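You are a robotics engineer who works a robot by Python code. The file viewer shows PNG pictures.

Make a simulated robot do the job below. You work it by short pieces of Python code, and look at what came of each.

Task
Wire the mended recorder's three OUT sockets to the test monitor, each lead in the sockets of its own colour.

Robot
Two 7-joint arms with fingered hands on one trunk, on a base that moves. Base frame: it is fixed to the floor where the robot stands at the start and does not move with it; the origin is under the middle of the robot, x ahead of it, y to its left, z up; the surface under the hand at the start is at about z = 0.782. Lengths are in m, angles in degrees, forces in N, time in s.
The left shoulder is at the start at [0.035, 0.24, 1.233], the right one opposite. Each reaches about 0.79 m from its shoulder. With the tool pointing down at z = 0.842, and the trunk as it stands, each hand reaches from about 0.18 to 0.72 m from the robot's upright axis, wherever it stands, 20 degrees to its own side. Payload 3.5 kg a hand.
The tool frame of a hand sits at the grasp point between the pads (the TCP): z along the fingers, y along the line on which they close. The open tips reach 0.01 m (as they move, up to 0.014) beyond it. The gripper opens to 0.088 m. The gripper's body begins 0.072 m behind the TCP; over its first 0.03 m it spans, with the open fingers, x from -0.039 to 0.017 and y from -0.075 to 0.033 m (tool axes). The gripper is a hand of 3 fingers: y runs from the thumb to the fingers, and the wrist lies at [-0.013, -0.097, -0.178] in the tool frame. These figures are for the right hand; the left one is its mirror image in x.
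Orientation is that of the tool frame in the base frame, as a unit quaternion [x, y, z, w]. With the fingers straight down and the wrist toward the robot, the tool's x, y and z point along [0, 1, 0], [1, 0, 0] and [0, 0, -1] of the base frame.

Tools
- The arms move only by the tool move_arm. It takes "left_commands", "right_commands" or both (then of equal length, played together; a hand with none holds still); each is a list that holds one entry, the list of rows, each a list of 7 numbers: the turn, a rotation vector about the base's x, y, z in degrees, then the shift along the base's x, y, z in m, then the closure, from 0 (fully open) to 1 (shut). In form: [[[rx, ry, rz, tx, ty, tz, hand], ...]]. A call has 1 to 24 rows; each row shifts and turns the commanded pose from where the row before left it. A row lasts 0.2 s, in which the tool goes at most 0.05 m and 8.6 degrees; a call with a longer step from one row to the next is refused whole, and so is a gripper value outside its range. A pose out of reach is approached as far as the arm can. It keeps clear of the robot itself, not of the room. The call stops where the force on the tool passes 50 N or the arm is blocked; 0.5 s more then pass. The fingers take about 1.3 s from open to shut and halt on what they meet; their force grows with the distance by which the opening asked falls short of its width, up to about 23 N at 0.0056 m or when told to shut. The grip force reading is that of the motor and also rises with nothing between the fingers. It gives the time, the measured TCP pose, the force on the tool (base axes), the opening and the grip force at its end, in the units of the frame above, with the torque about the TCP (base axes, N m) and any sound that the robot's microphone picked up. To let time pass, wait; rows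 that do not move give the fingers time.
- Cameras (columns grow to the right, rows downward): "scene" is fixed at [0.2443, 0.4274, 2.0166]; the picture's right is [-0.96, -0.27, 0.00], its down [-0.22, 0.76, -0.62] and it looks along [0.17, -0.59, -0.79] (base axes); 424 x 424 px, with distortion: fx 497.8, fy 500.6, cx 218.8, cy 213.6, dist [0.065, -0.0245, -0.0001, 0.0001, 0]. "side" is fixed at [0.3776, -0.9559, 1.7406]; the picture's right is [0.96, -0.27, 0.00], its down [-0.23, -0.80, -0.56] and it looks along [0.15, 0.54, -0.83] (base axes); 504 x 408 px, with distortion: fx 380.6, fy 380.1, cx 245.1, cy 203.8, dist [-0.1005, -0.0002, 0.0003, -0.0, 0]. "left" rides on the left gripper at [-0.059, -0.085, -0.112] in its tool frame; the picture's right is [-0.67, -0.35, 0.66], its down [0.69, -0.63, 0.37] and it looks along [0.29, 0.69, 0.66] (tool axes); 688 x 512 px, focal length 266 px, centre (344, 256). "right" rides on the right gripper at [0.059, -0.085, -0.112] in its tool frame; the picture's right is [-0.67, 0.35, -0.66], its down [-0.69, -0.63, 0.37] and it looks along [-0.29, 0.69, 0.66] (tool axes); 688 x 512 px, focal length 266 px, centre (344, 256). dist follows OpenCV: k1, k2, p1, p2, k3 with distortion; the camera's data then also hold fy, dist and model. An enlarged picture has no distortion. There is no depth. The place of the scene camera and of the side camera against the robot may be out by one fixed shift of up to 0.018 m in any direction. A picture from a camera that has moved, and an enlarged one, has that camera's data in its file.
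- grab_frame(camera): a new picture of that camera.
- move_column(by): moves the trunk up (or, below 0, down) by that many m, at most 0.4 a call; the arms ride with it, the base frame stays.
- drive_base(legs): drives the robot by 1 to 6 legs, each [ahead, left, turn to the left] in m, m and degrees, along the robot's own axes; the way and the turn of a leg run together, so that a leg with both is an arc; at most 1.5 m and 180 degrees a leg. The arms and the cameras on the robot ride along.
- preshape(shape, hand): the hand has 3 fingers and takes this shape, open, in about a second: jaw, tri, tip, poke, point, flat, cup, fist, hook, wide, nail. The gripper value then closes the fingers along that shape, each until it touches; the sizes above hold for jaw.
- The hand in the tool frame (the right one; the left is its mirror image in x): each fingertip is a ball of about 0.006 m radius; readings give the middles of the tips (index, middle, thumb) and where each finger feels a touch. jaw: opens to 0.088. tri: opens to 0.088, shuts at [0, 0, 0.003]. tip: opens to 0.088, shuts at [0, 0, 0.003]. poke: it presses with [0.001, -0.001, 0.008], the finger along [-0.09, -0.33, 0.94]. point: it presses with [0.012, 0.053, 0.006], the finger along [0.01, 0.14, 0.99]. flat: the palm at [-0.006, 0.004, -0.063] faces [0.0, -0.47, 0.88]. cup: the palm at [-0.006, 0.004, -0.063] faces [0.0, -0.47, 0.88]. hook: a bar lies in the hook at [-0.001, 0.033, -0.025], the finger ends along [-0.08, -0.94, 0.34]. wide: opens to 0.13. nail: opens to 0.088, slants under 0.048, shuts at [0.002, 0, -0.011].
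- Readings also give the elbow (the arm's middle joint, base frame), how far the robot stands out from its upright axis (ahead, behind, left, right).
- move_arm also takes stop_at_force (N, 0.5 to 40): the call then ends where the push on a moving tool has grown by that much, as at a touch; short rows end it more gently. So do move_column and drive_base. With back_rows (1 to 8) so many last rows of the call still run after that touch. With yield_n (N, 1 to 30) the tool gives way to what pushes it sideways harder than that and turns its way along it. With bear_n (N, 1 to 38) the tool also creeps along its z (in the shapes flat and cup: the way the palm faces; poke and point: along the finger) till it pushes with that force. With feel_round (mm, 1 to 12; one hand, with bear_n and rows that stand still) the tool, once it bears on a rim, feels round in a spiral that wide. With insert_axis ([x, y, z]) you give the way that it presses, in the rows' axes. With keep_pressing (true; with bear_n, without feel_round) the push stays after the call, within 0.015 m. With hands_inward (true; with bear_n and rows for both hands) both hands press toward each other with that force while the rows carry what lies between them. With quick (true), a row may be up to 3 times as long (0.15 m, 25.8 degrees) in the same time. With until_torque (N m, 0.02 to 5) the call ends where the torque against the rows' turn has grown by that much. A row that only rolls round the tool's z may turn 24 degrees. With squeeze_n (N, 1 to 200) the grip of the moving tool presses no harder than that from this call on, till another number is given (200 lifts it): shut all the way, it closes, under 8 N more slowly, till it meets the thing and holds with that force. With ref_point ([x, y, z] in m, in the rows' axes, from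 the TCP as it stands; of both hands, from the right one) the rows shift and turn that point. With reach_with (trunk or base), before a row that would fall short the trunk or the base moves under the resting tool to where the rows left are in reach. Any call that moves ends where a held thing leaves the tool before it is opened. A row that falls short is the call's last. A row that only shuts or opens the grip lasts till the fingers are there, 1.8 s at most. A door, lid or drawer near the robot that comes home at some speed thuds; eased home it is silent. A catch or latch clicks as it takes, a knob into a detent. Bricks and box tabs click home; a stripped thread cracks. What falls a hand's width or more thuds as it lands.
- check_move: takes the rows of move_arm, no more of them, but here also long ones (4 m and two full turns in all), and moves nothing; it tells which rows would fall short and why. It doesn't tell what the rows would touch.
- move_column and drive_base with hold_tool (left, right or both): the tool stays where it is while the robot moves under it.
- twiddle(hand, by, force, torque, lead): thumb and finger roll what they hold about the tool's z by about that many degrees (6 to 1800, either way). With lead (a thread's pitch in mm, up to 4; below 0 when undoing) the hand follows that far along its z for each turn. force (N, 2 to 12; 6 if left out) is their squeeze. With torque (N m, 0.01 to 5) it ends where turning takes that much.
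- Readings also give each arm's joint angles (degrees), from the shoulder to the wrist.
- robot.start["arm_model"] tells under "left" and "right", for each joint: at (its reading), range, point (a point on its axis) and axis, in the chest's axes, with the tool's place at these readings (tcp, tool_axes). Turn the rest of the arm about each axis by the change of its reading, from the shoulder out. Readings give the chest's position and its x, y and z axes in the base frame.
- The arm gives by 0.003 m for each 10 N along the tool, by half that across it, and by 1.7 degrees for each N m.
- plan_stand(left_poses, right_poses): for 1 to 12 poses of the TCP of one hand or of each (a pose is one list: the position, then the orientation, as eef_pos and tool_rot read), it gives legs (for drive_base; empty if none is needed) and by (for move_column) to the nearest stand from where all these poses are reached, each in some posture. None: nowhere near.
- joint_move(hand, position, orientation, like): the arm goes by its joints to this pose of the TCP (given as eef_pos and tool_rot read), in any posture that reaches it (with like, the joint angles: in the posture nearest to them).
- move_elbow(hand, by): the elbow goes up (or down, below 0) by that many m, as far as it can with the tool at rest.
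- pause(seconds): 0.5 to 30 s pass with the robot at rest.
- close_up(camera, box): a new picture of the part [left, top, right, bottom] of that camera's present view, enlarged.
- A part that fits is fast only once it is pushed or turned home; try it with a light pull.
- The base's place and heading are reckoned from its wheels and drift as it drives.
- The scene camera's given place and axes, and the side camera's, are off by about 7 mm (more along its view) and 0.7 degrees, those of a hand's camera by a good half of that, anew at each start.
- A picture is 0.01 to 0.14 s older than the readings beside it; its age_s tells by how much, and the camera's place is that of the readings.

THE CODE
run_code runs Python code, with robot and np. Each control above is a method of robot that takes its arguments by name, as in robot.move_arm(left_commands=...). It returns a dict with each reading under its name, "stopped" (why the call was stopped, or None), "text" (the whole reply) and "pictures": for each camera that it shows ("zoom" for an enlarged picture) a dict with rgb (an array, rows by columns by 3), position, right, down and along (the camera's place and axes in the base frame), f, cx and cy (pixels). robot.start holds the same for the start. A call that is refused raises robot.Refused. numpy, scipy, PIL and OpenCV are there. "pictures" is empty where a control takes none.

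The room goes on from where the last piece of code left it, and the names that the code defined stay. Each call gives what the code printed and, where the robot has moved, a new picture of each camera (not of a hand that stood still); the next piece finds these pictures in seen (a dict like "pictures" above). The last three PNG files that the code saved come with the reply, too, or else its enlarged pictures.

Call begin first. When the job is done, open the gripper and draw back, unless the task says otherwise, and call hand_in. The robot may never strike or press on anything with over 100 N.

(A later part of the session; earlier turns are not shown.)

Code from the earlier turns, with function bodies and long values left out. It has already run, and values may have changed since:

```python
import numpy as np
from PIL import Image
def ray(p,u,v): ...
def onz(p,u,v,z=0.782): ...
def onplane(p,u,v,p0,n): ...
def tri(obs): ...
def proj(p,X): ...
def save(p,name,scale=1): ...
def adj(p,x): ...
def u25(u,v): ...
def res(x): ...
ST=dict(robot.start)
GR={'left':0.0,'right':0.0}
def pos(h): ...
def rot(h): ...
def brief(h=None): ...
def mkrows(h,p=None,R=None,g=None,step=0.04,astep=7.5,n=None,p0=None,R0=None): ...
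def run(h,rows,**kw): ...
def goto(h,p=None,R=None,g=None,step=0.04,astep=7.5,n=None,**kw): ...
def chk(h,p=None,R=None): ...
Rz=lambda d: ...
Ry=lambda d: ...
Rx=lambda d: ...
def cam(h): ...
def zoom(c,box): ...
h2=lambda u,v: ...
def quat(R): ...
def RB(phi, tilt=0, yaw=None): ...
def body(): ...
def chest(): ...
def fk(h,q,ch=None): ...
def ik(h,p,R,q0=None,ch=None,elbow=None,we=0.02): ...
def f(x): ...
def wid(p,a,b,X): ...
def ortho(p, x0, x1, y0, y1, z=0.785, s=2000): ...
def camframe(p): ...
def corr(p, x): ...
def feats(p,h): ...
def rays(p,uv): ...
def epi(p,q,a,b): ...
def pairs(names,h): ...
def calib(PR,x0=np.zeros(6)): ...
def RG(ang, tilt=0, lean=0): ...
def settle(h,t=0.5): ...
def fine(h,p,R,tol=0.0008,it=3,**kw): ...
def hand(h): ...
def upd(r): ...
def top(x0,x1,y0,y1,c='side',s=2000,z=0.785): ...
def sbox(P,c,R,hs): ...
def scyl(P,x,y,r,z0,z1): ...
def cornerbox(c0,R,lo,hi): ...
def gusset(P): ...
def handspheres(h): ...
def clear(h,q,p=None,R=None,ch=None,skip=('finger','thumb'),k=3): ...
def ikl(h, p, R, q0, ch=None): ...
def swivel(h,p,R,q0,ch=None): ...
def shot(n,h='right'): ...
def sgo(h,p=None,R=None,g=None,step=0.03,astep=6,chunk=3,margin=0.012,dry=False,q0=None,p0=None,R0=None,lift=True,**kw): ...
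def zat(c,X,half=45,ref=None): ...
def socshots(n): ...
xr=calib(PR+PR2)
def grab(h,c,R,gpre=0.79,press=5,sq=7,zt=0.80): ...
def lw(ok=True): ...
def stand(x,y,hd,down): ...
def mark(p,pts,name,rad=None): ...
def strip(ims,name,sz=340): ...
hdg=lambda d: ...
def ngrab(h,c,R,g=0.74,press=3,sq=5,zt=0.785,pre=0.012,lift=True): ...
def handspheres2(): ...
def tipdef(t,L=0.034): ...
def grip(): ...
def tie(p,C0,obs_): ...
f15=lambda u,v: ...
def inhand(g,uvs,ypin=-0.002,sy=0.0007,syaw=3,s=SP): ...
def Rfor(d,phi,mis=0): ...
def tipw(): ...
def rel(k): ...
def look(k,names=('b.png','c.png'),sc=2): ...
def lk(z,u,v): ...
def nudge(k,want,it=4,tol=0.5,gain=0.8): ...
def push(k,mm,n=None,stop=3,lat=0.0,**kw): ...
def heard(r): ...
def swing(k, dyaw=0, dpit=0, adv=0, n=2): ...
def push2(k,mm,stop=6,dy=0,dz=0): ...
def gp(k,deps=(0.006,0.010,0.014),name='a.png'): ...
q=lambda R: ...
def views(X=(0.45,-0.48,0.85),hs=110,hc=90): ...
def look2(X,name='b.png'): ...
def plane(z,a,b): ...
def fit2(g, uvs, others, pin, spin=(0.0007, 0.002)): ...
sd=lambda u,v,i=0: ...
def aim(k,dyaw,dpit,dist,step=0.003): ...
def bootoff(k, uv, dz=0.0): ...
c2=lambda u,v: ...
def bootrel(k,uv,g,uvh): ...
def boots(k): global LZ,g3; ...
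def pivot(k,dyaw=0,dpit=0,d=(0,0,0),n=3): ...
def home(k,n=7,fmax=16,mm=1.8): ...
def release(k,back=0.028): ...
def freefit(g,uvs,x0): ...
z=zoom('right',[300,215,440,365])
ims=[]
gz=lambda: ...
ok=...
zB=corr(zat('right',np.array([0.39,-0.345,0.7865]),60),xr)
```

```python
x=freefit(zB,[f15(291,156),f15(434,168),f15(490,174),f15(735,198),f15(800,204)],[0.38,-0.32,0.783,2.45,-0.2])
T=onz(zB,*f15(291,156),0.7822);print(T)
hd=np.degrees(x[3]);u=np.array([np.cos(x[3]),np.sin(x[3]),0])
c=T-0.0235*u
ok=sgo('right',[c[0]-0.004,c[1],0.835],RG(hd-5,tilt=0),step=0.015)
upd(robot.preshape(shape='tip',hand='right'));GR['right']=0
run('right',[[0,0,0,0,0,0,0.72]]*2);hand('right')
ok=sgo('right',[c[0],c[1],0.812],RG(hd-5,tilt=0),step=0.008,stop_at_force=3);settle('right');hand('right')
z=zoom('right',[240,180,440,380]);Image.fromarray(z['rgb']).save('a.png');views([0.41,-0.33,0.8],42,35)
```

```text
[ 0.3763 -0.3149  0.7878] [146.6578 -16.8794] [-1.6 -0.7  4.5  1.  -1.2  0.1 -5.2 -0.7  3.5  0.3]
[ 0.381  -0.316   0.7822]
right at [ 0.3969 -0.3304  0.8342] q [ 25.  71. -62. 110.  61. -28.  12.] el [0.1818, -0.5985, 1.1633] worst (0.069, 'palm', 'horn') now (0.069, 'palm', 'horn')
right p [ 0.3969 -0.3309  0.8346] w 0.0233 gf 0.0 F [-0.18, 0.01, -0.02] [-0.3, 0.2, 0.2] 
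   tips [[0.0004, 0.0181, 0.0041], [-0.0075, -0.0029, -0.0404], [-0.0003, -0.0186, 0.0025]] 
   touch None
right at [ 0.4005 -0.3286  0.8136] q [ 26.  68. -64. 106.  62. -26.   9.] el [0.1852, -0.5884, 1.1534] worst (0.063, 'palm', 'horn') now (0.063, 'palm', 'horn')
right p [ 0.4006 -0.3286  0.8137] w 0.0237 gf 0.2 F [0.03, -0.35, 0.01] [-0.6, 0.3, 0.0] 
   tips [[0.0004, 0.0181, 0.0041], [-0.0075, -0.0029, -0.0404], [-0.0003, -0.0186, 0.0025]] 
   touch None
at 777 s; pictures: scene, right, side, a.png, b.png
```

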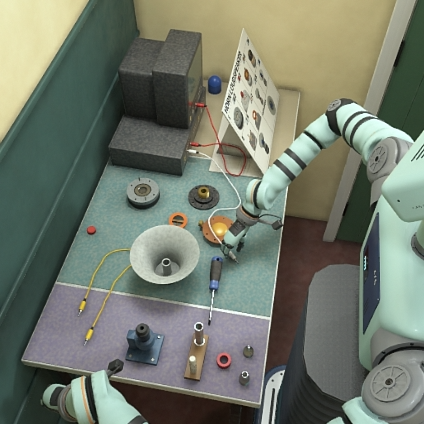

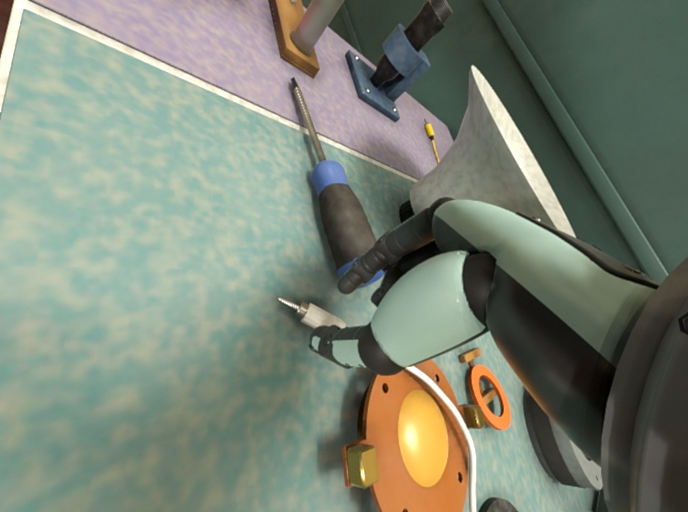

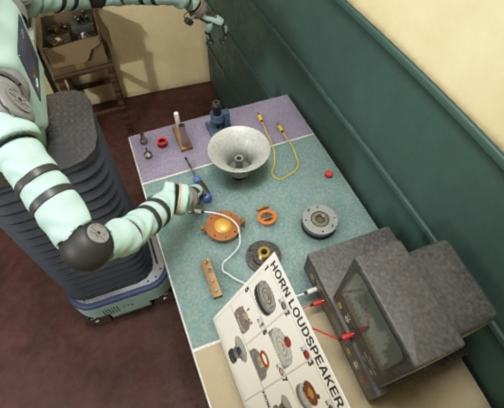

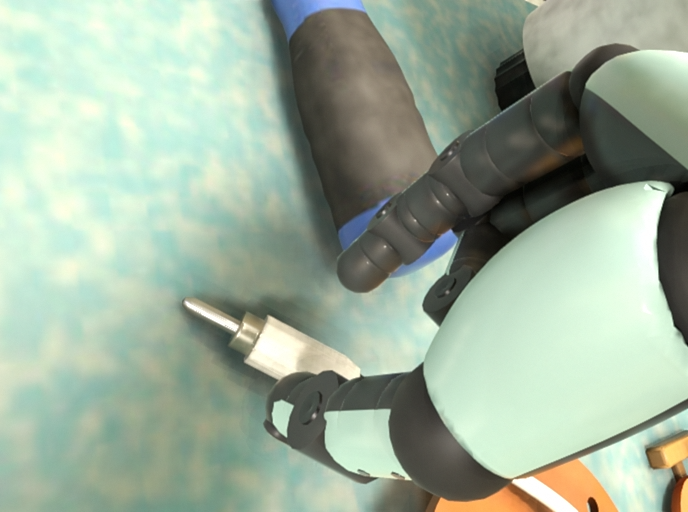

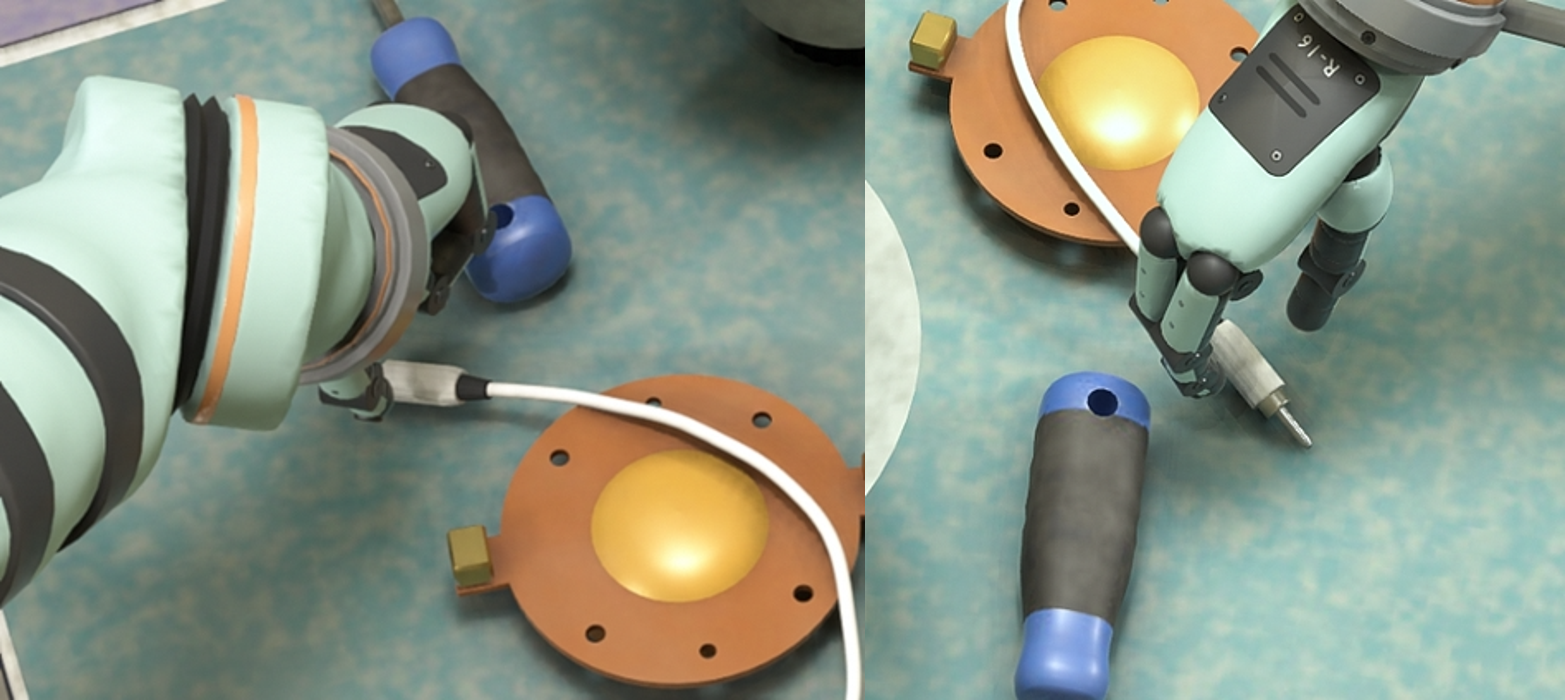

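```python
R0=rot('right');c=T-0.026*u
goto('right',[c[0],c[1],0.7945],R0,step=0.004,stop_at_force=2)
fine('right',[c[0],c[1],0.7898],R0,it=1,step=0.002,stop_at_force=2);hand('right');ims=[grip()]
run('right',[[0,0,0,0,0,0,1.0]]*3,squeeze_n=4);hand('right');ims.append(grip())
if lw():
    goto('right',pos('right')+[-0.028,0.003,0.002],R0,step=0.004,stop_at_force=3);hand('right');ims.append(grip())
strip(ims,'a.png',450);views([0.41,-0.38,0.8],60,50)
```

```text
stopped: stopped in row 2 (right hand): the force on the tool changed by as much as was asked; the commanded pose now lies on the row's line, as far along as the tool got
fine err [-0.6646  2.5827 -2.7   ]
right p [ 0.4034 -0.3329  0.7925] w 0.027 gf 4.9 F None [-0.7, 1.3, 7.6] 
   tips [[0.0012, 0.0185, 0.0035], [-0.0075, -0.0029, -0.0404], [0.0015, -0.0178, 0.0021]] 
   touch [[0.003, 0.0188, 0.0101], None, [0.0042, -0.0213, 0.0097]]
stopped: stopped in row 2 (right hand): the held thing left the tool; the commanded pose is now the measured one
right p [ 0.4018 -0.3314  0.791 ] w 0.0219 gf 4.3 F [-1.96, -0.51, 6.7] [-0.4, -1.0, 0.8] 
   tips [[0.0014, 0.0129, 0.0018], [-0.0071, -0.0031, -0.0462], [0.0004, -0.0132, 0.0007]] 
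   touch [None, None, [0.0034, -0.015, 0.0086]]
stopped: stopped in row 2 (right hand): the held thing left the tool; the commanded pose is now the measured one
  goto err 0.0278 m 0.2 deg
right p [ 0.4014 -0.331   0.7912] w 0.0177 gf 4.0 F None [-0.9, -0.5, 1.2] 
   tips [[0.0006, 0.0117, 0.0018], [-0.0071, -0.0031, -0.0462], [0.0011, -0.0096, 0.0015]] 
   touch [[0.0001, 0.0077, 0.0011], None, [0.0027, -0.0091, 0.0062]]
at 782 s; pictures: scene, right, side, a.png, b.png
```

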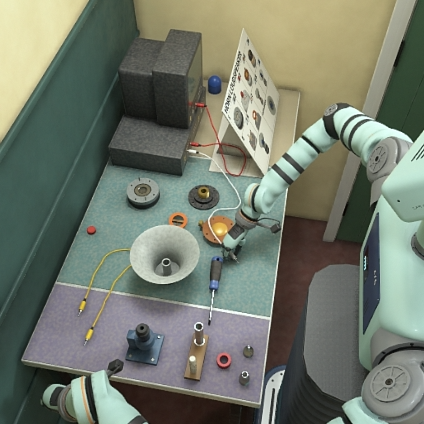

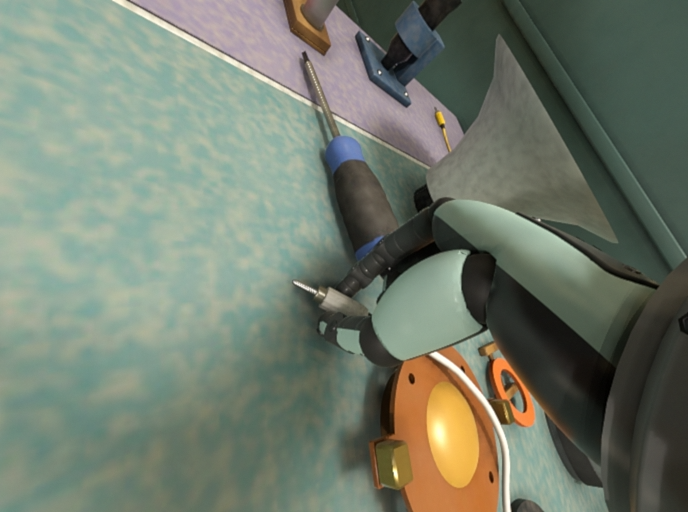

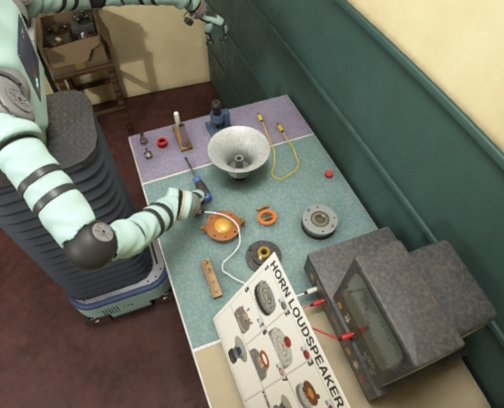

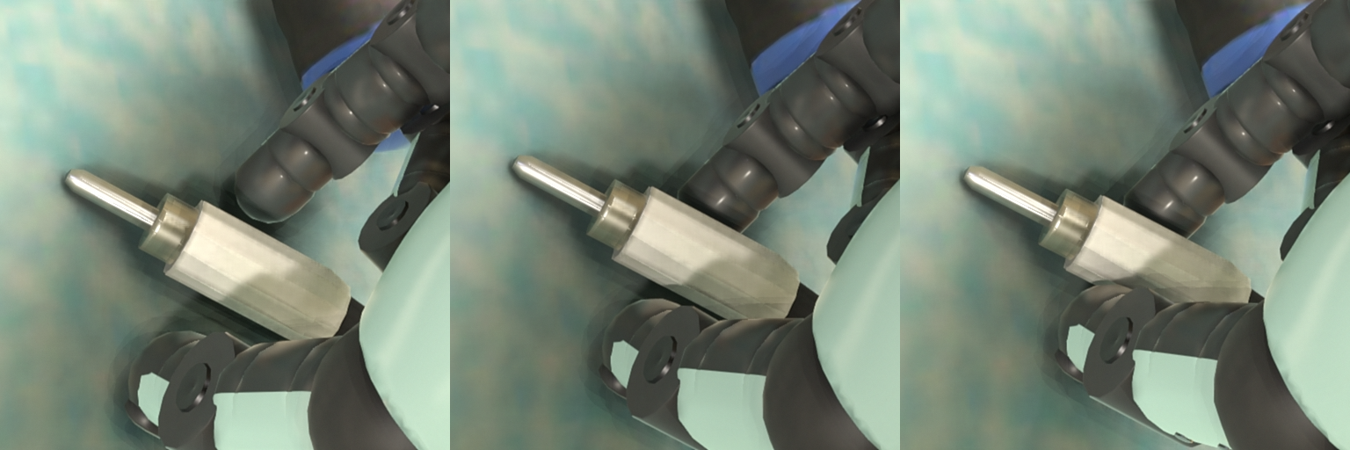

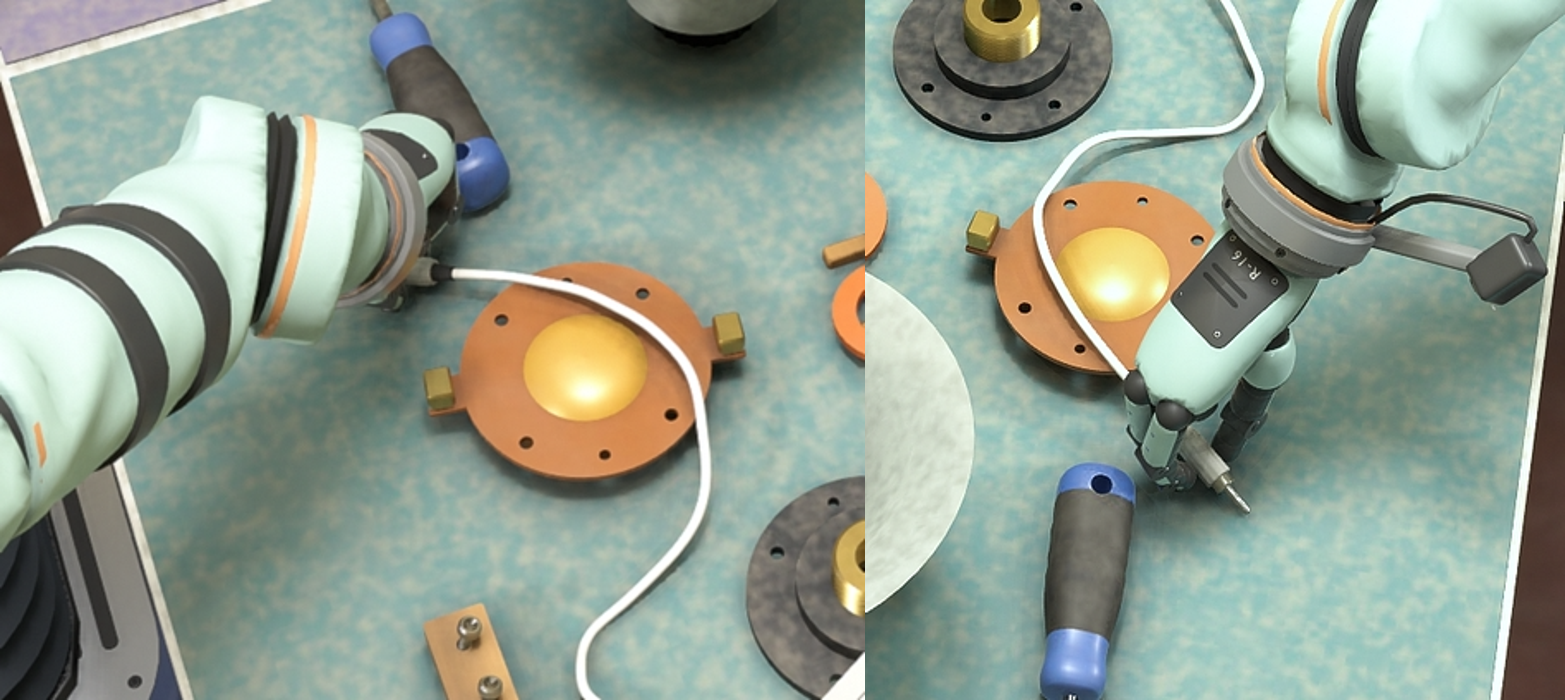

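```python
run('right',[[0,0,0,0,0,0.0012,1.0]]+[[0,0,0,0,0,0,1.0]]*4,squeeze_n=4);hand('right')
run('right',[[0,0,0,0,0,0,1.0]]*3,squeeze_n=4);hand('right');ims=[grip()]
if lw():
    goto('right',pos('right')+[-0.028,0.003,0.001],R0,step=0.004,stop_at_force=3);hand('right');ims.append(grip())
strip(ims,'a.png',450);views([0.41,-0.38,0.8],60,50)
```

```text
right p [ 0.4026 -0.333   0.7921] w 0.0136 gf 3.4 F [0.35, -0.23, 0.07] [-0.3, 0.4, 0.1] 
   tips [[-0.0001, 0.011, 0.0036], [-0.0071, -0.0031, -0.0462], [-0.0001, -0.0095, 0.0019]] 
   touch [[-0.0003, 0.0068, 0.0033], None, [0.0007, -0.0034, 0.0019]]
right p [ 0.4026 -0.3329  0.7921] w 0.0136 gf 4.1 F [-0.06, 0.36, -0.1] [0.3, 0.1, -1.3] 
   tips [[-0.0001, 0.011, 0.0036], [-0.0071, -0.0031, -0.0462], [-0.0001, -0.0095, 0.0019]] 
   touch [[0.0004, 0.0067, 0.0029], None, [0.0007, -0.003, 0.0032]]
right p [ 0.3735 -0.3288  0.7936] w 0.0136 gf 4.4 F None [0.1, -0.4, 0.2] 
   tips [[-0.0001, 0.011, 0.0036], [-0.0071, -0.0031, -0.0462], [-0.0001, -0.0095, 0.0019]] 
   touch [[0.0001, 0.007, 0.0031], None, [0.0009, -0.0039, 0.0025]]
at 786 s; pictures: scene, right, side, a.png, b.png
```

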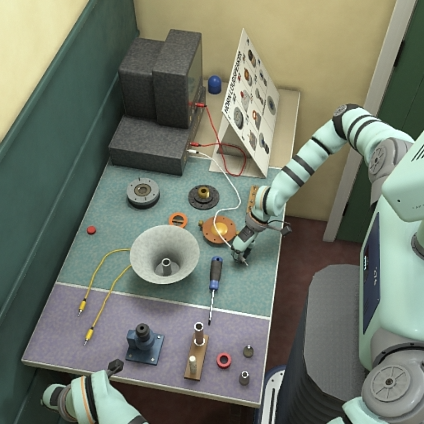

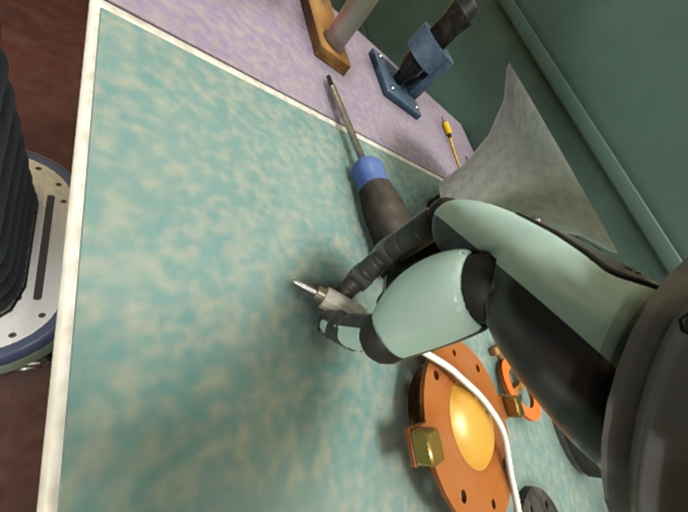

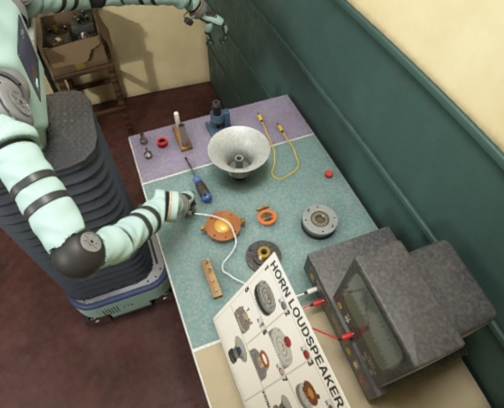

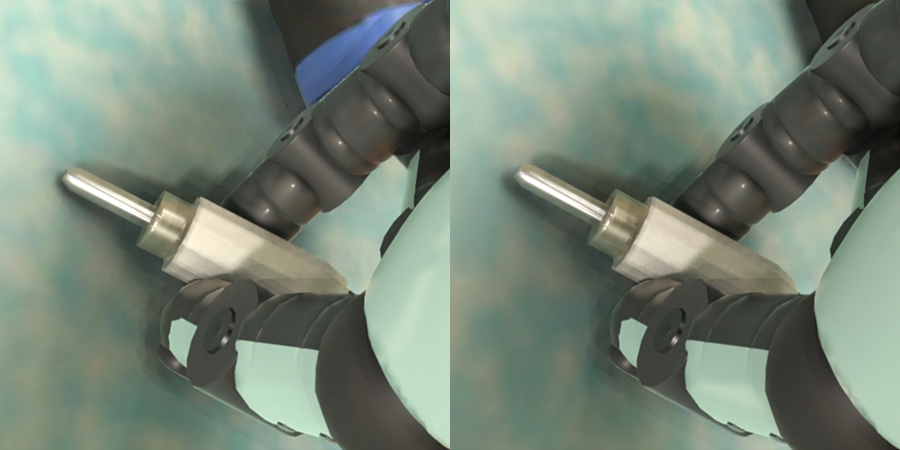

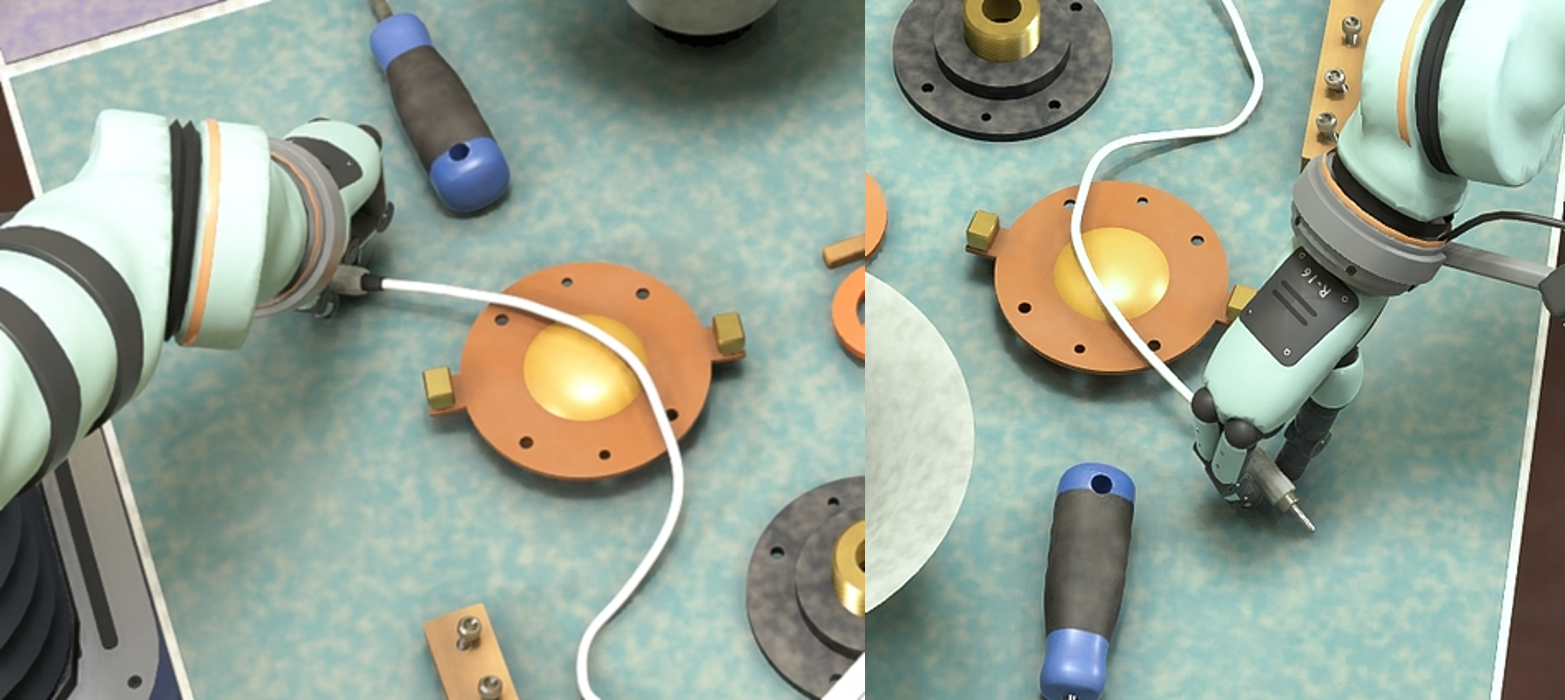

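```python
run('right',[[0,0,0,0,0,0,1.0]]*2,squeeze_n=6)
ok=sgo('right',[0.362,-0.33,0.84],RG(135),step=0.008,astep=3);hand('right')
if ok and lw(): ok=sgo('right',[0.312,-0.345,0.835],RG(115),step=0.008,astep=3);hand('right')
strip([grip()],'a.png',450);views([0.40,-0.43,0.8],70,60)
```

```text
right at [ 0.3634 -0.3305  0.8404] q [ 12.  71. -51. 118.  48. -35.  28.] el [0.139, -0.6038, 1.1514] worst (0.067, 'palm', 'dia') now (0.099, 'palm', 'horn')
right p [ 0.3634 -0.3305  0.8404] w 0.012 gf 6.3 F None [0.2, 0.6, 0.1] 
   tips [[0.0014, 0.0097, 0.0035], [-0.0071, -0.0013, -0.0489], [-0.0003, -0.0095, 0.002]] 
   touch [[-0.0002, 0.0055, 0.0029], None, [-0.0006, -0.005, 0.0015]]
right at [ 0.3106 -0.3441  0.8353] q [-12.  63. -34. 128.  26. -50.  54.] el [0.0465, -0.598, 1.1136] worst (0.105, 'palm', 'dia') now (0.115, 'palm', 'table')
right p [ 0.3106 -0.3441  0.8353] w 0.0125 gf 6.2 F None [0.4, 0.3, -1.0] 
   tips [[0.0014, 0.0097, 0.0035], [-0.0071, -0.0013, -0.0489], [0.0014, -0.0101, 0.0025]] 
   touch [[0.0, 0.0058, 0.0037], None, [0.0015, -0.0053, 0.0026]]
at 792 s; pictures: scene, right, side, a.png, b.png
```

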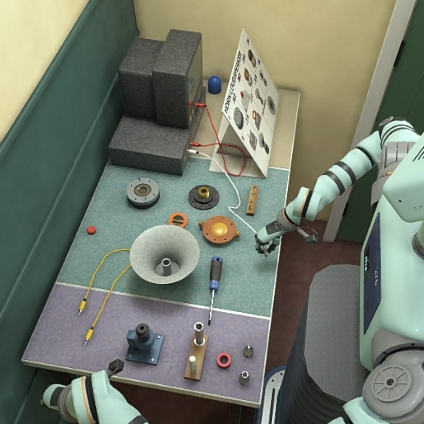

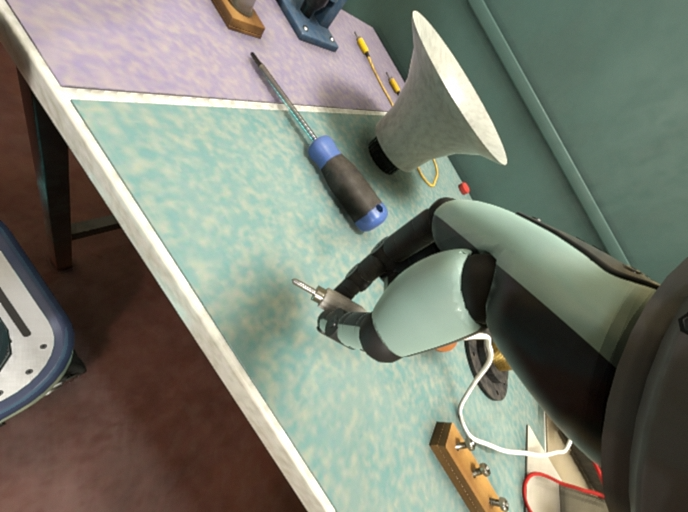

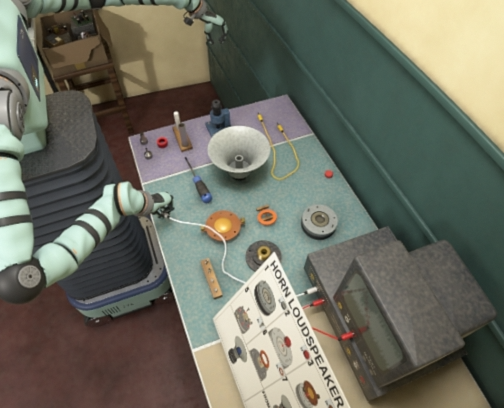

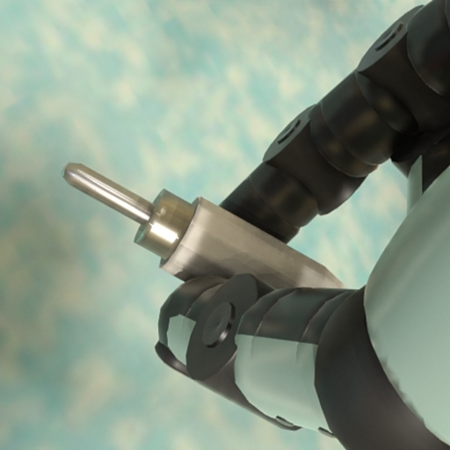

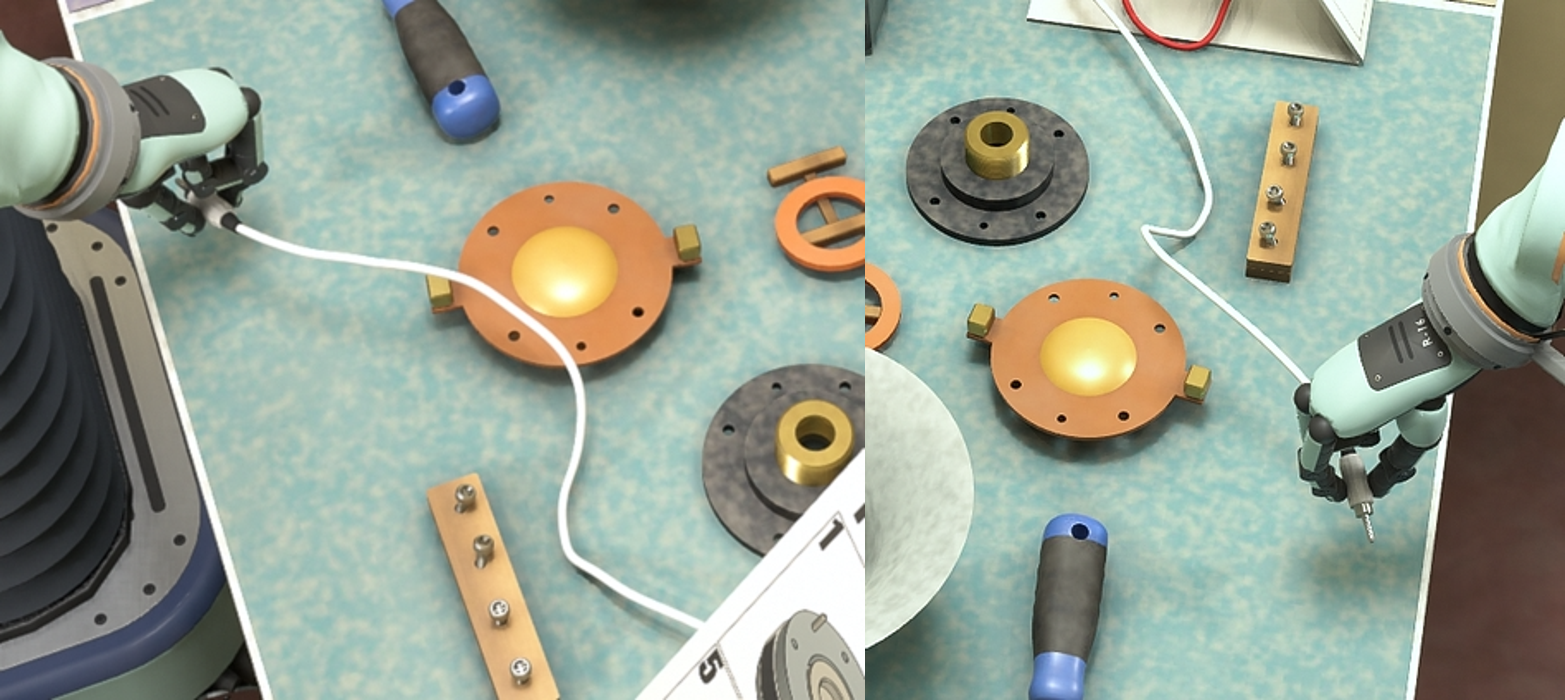

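```python
R0=RG(115,tilt=17)
ok=sgo('right',[0.318,-0.322,0.80],R0,step=0.008,astep=3);hand('right')
run('right',[[0,0,0,0,0,-0.0012,1.0]]*12,stop_at_force=1.5);hand('right');ims=[grip()]
run('right',[[0,0,0,0,0,0.001,0.9],[0,0,0,0,0,0,0.8],[0,0,0,0,0,0,0.72],[0,0,0,0,0,0,0.72]]);ims.append(grip())
ok=sgo('right',pos('right')+[0.003,-0.008,0.042],RG(118,tilt=5),step=0.01,astep=3)
upd(robot.preshape(shape='nail',hand='right'));GR['right']=0
run('right',[[0,0,0,0,0,0,0.74]]*2);settle('right');hand('right')
strip(ims,'c.png',450);views([0.38,-0.40,0.8],70,60)
zB=corr(zat('right',np.array([0.318,-0.322,0.7865]),70),xr);Image.fromarray(zB['rgb']).resize((1032,768),Image.BICUBIC).save('a.png')
```

```text
right at [ 0.3179 -0.3252  0.7986] q [ -2.  65. -45. 114.  41. -26.  43.] el [0.0852, -0.6004, 1.1182] worst (0.071, 'palm', 'table') now (0.071, 'palm', 'table')
right p [ 0.3179 -0.3252  0.7986] w 0.0125 gf 6.0 F None [0.1, 0.1, -1.7] 
   tips [[0.0014, 0.0097, 0.0035], [-0.0071, -0.0013, -0.0489], [0.0014, -0.0101, 0.0025]] 
   touch [[0.0008, 0.0061, 0.0014], None, [0.0007, -0.0052, 0.0015]]
stopped: stopped in row 8 (right hand): the force on the tool changed by as much as was asked; the commanded pose now lies on the row's line, as far along as the tool got
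right p [ 0.3186 -0.3236  0.7925] w 0.0126 gf 6.0 F None [-0.5, 0.0, 0.5] 
   tips [[0.0014, 0.0097, 0.0035], [-0.0071, -0.0013, -0.0489], [0.0014, -0.0101, 0.0025]] 
   touch [[0.0003, 0.0057, 0.002], None, [0.0006, -0.0059, 0.0031]]
right at [ 0.3204 -0.331   0.8342] q [ -6.  65. -38. 124.  34. -44.  50.] el [0.0728, -0.6016, 1.122] worst (0.075, 'palm', 'table') now (0.11, 'palm', 'dia')
right p [ 0.3205 -0.3308  0.8341] w 0.0228 gf 0.1 F [-0.06, 0.16, 0.42] [0.6, 0.6, 0.4] 
   tips [[0.0024, 0.0184, -0.0095], [-0.007, -0.0029, -0.0398], [0.0015, -0.0182, -0.0113]] 
   touch None
at 803 s; pictures: scene, right, side, c.png, b.png, a.png
```

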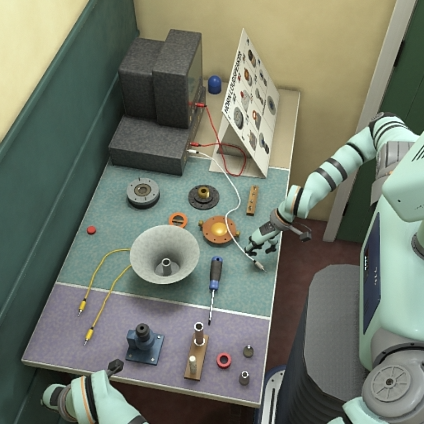

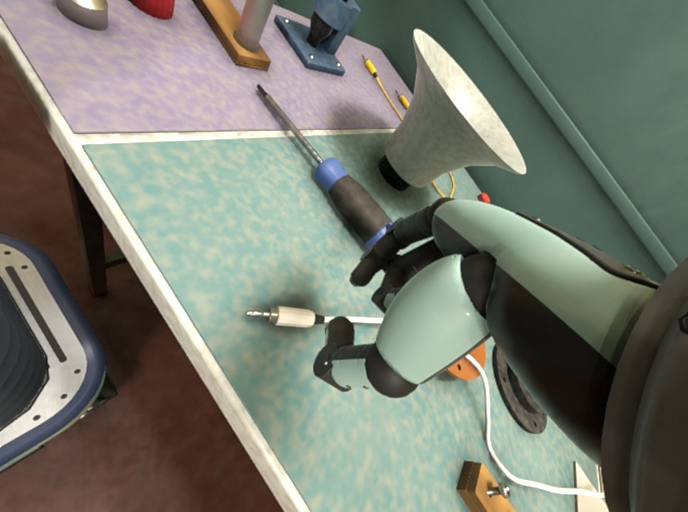

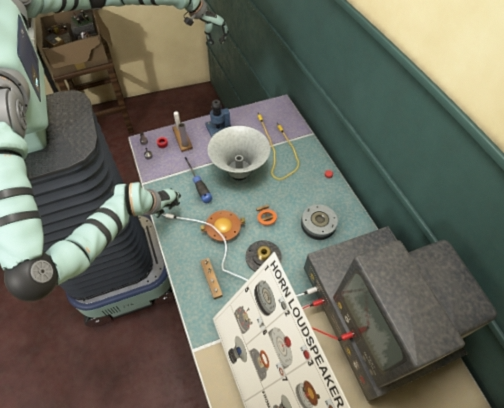

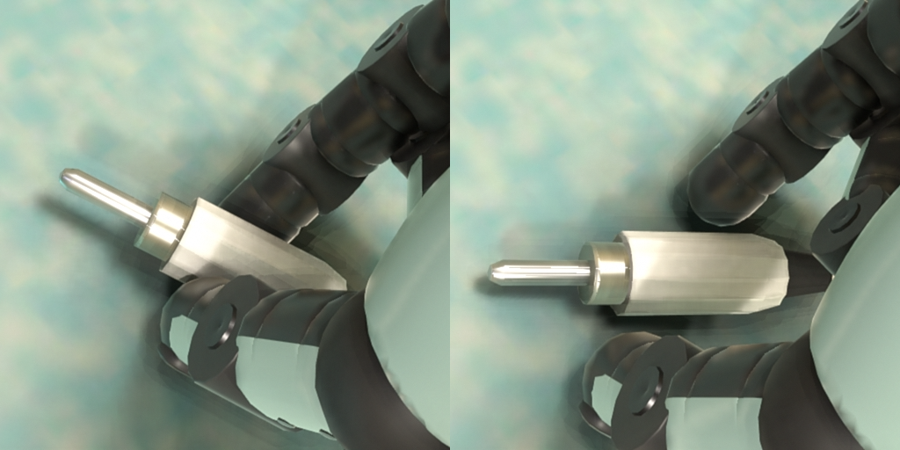

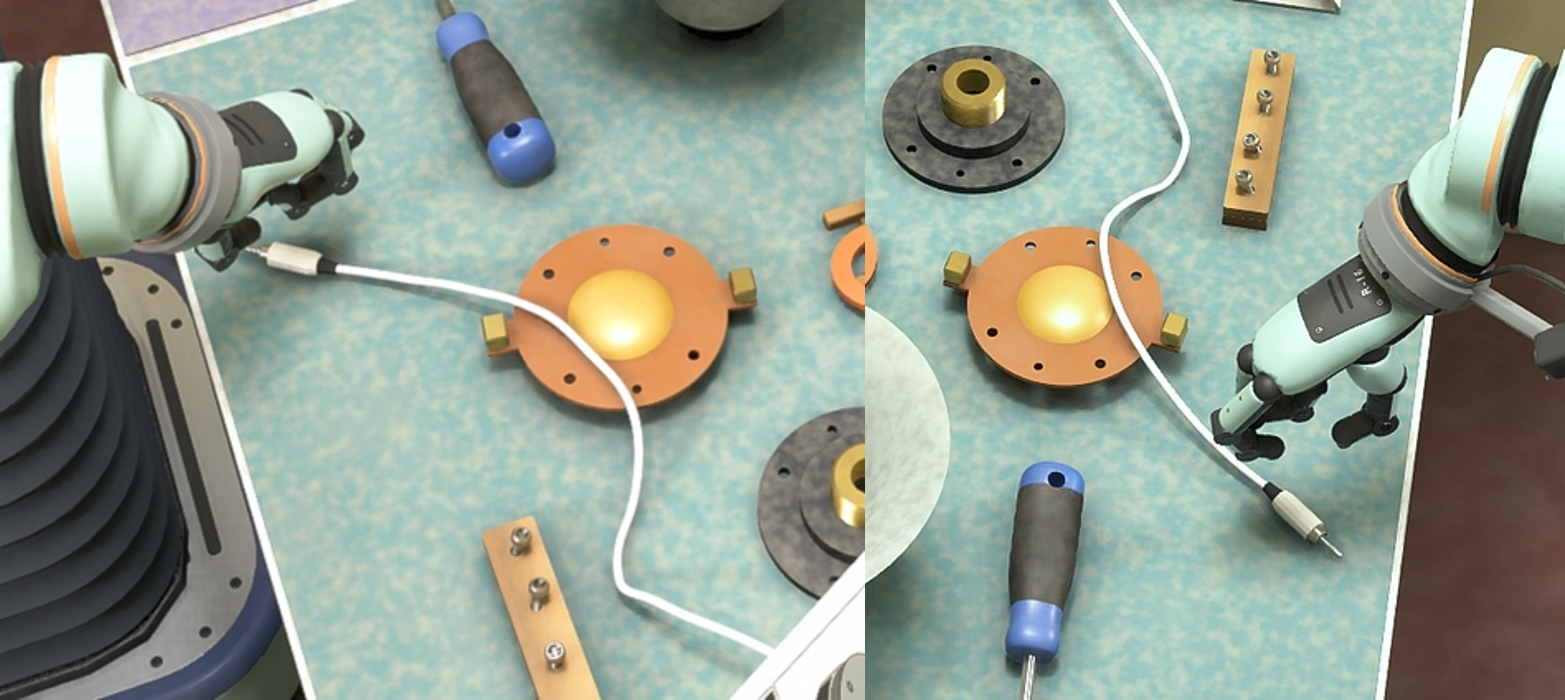

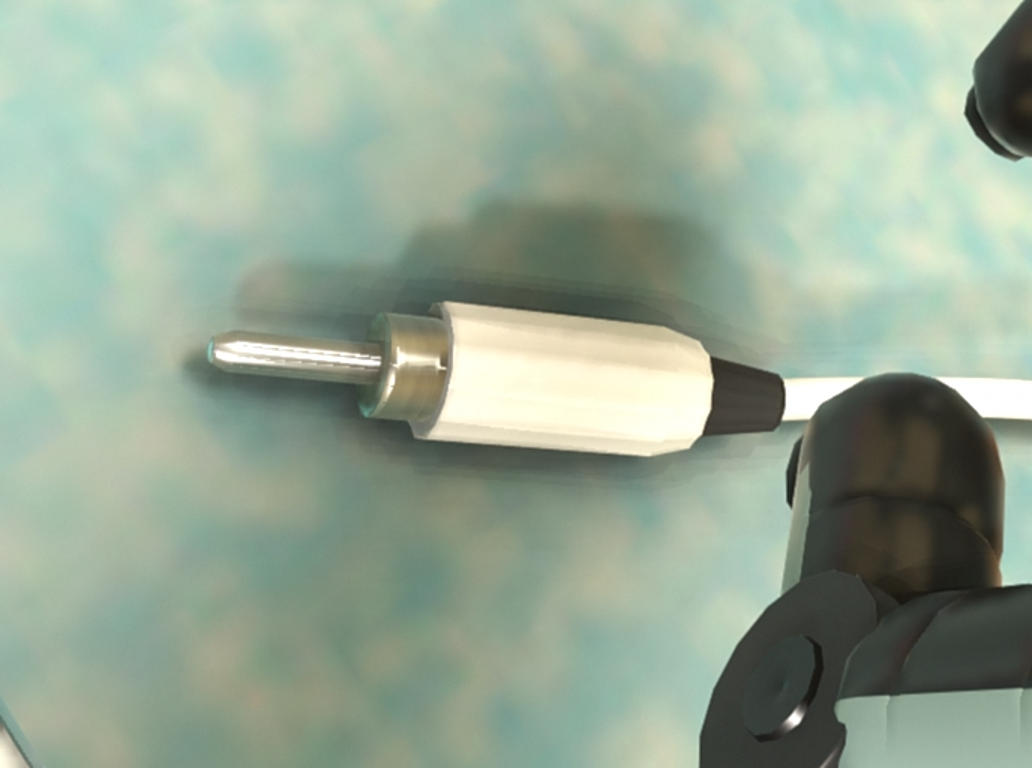

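```python
T=onz(zB,*f15(209,351),.7865);B=onz(zB,*f15(783,402),.7865);u=(T-B);L=np.linalg.norm(u);u/=L
print(T,B,L,hdg(u))
T=(T+B)/2+u*0.02625
c=T-0.034*u
R1=RG(hdg(u)-2,tilt=6)
sgo('right',[c[0],c[1],0.815],R1,dry=True)
ok=sgo('right',[c[0],c[1],0.815],R1,step=0.01,astep=5)
if ok:
    ngrab('right',c,R1,pre=0.015)
    run('right',[[0,0,0,0,0,0,1.0]]*4,squeeze_n=10);hand('right')
strip([grip()],'b.png',450)
```

```text
[ 0.2951 -0.3072  0.7865] [ 0.3425 -0.3358  0.7865] 0.055340755551140354 148.94241816382126
dry [ 0.325 -0.325  0.815] q [ 26.  75. -74. 113.  64. -18.   4.] ik 0.0001 el [ 0.175 -0.602  1.179] worst (0.093, 'palm', 'table')
right at [ 0.3266 -0.3265  0.8142] q [ 25.  75. -72. 114.  64. -19.   4.] el [0.1709, -0.6035, 1.1773] worst (0.093, 'palm', 'dia') now (0.093, 'palm', 'dia')
right at [ 0.3272 -0.3248  0.8017] q [ 25.  73. -74. 111.  64. -17.   2.] el [0.1744, -0.5995, 1.1683] worst (0.078, 'palm', 'table') now (0.08, 'palm', 'table')
fine err [1.5081 0.8127 0.    ]
stopped: stopped in row 7 (right hand): the force on the tool changed by as much as was asked; the commanded pose now lies on the row's line, as far along as the tool got
right p [ 0.3261 -0.3248  0.777 ] w 0.0231 gf 0.0 F [0.32, -0.59, 1.97] [0.8, -1.8, 3.9] 
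   tips [[0.0029, 0.0185, -0.0109], [-0.007, -0.0029, -0.0398], [0.0022, -0.0179, -0.0111]] 
   touch [[0.0029, 0.0151, -0.0042], None, [-0.0023, -0.0136, -0.0046]]
right p [ 0.3259 -0.3244  0.7775] w 0.0087 gf 5.2 F [0.7, 0.08, 3.14] [0.3, 0.9, 4.8] 
   tips [[0.0031, 0.0085, -0.0104], [-0.007, -0.0029, -0.0398], [0.0018, -0.0122, -0.0104]] 
   touch [[0.0036, 0.0062, -0.0056], None, [-0.0002, -0.0089, -0.0099]]
right p [ 0.3282 -0.3253  0.7852] w 0.0064 gf 7.9 F [0.0, 0.05, 0.1] [0.6, -0.3, -1.0] 
   tips [[0.0025, 0.0061, -0.0101], [-0.0069, -0.002, -0.049], [0.0022, -0.0121, -0.0116]] 
   touch [[0.0025, 0.0037, -0.0104], None, [0.0021, -0.0066, -0.0118]]
right p [ 0.3282 -0.3253  0.7852] w 0.0054 gf 9.8 F [0.47, 0.12, 0.05] [0.1, -0.6, 0.4] 
   tips [[0.0025, 0.0061, -0.0101], [-0.0069, -0.002, -0.049], [0.002, -0.011, -0.0124]] 
   touch [[0.0024, 0.0041, -0.01], None, [0.0013, -0.0074, -0.0121]]
at 816 s; pictures: scene, right, side, a.png, b.png
```

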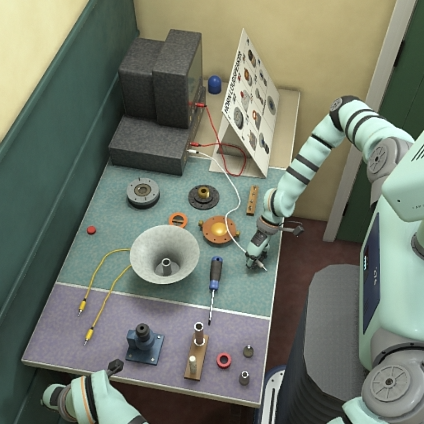

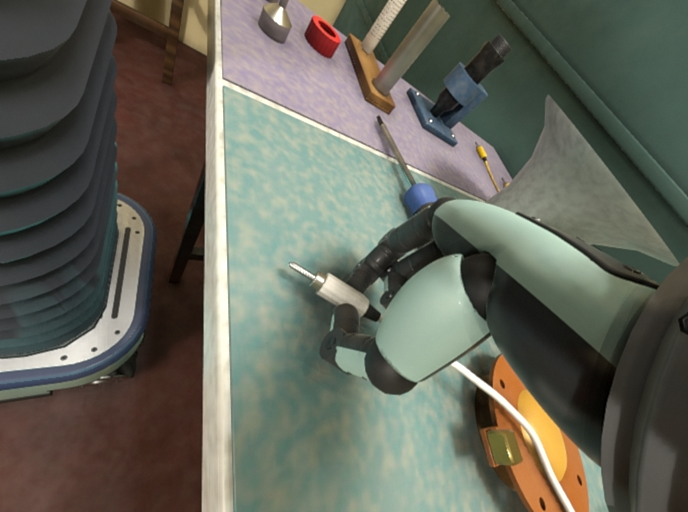

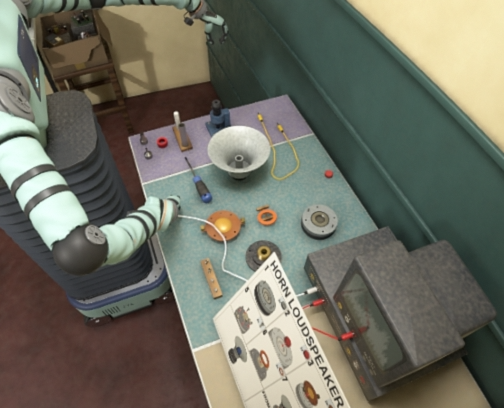

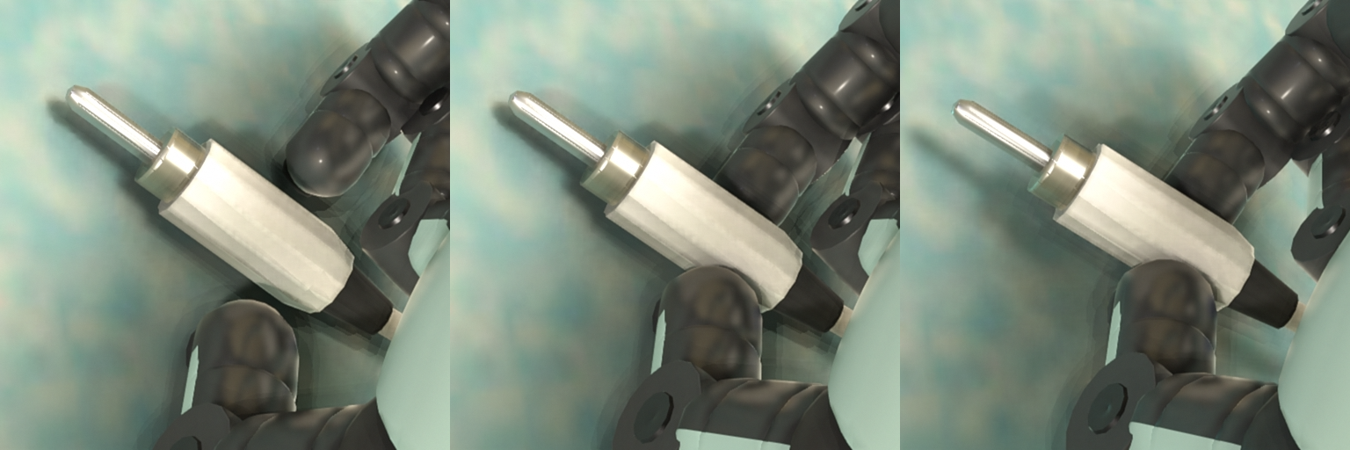

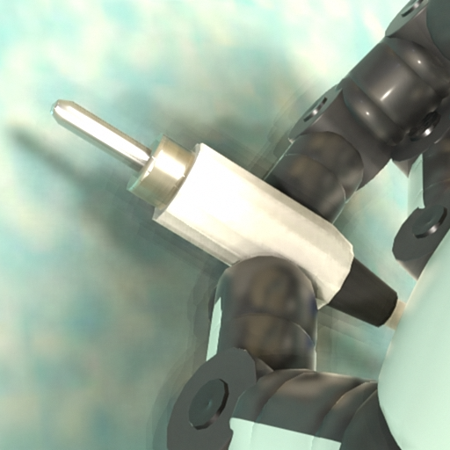

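```python
R0=rot('right');ims=[]
def chk(): 
    ims.append(grip());print('   w',ST['right_width'],'gf',ST['right_grip_force'],'touch',ST.get('right_touch'));return ST['right_width']>0.003
ok=sgo('right',[0.345,-0.335,0.87],RG(135,tilt=6),step=0.012,astep=4) and chk()
if ok: ok=sgo('right',[0.42,-0.375,0.95],RG(95,tilt=6),step=0.016,astep=4) and chk()
for i in range(3):
    if ok and ST['right_elbow'][2]>1.08:
        upd(robot.move_elbow(hand='right',by=-0.04));print(ST['right_elbow'],ST['right_joint angles']);ok=ST['right_width']>0.003
if ok: ok=sgo('right',[0.52,-0.44,0.99],RG(50,tilt=6),step=0.016,astep=4) and chk()
strip(ims,'a.png',450);views()
```

```text
right at [ 0.3445 -0.334   0.8712] q [ 16.  80. -56. 123.  55. -29.  28.] el [0.1446, -0.6165, 1.1959] worst (0.074, 'palm', 'table') now (0.123, 'palm', 'horn')
   w 0.0054 gf 10.6 touch [[0.0023, 0.0033, -0.0103], None, [0.0022, -0.0067, -0.0128]]
right at [ 0.422  -0.3767  0.9503] q [ 11.  80. -34. 128.  52. -60.  80.] el [0.1355, -0.6192, 1.2022] worst (0.123, 'palm', 'horn') now (0.157, 'palm', 'horn')
   w 0.0044 gf 9.9 touch [[0.0036, 0.0031, -0.0099], None, [0.003, -0.0079, -0.011]]
[0.1173, -0.6095, 1.159] [3.1, 70.7, -21.2, 127.9, 55.8, -67.5, 72.2]
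[0.1012, -0.5976, 1.1195] [-0.4, 62.8, -13.8, 127.8, 58.4, -74.1, 66.4]
[0.0885, -0.5764, 1.0797] [-2.7, 52.8, -6.8, 127.6, 60.3, -81.9, 60.0]
right at [ 0.5193 -0.4383  0.9905] q [  19.   44.   -7.  111.   57. -118.  105.] el [0.1883, -0.5221, 1.0637] worst (0.159, 'palm', 'board') now (0.161, 'palm', 'board')
   w 0.005 gf 10.1 touch [[0.0029, 0.0033, -0.01], None, [0.0027, -0.0074, -0.012]]
at 830 s; pictures: scene, right, side, a.png, b.png
```

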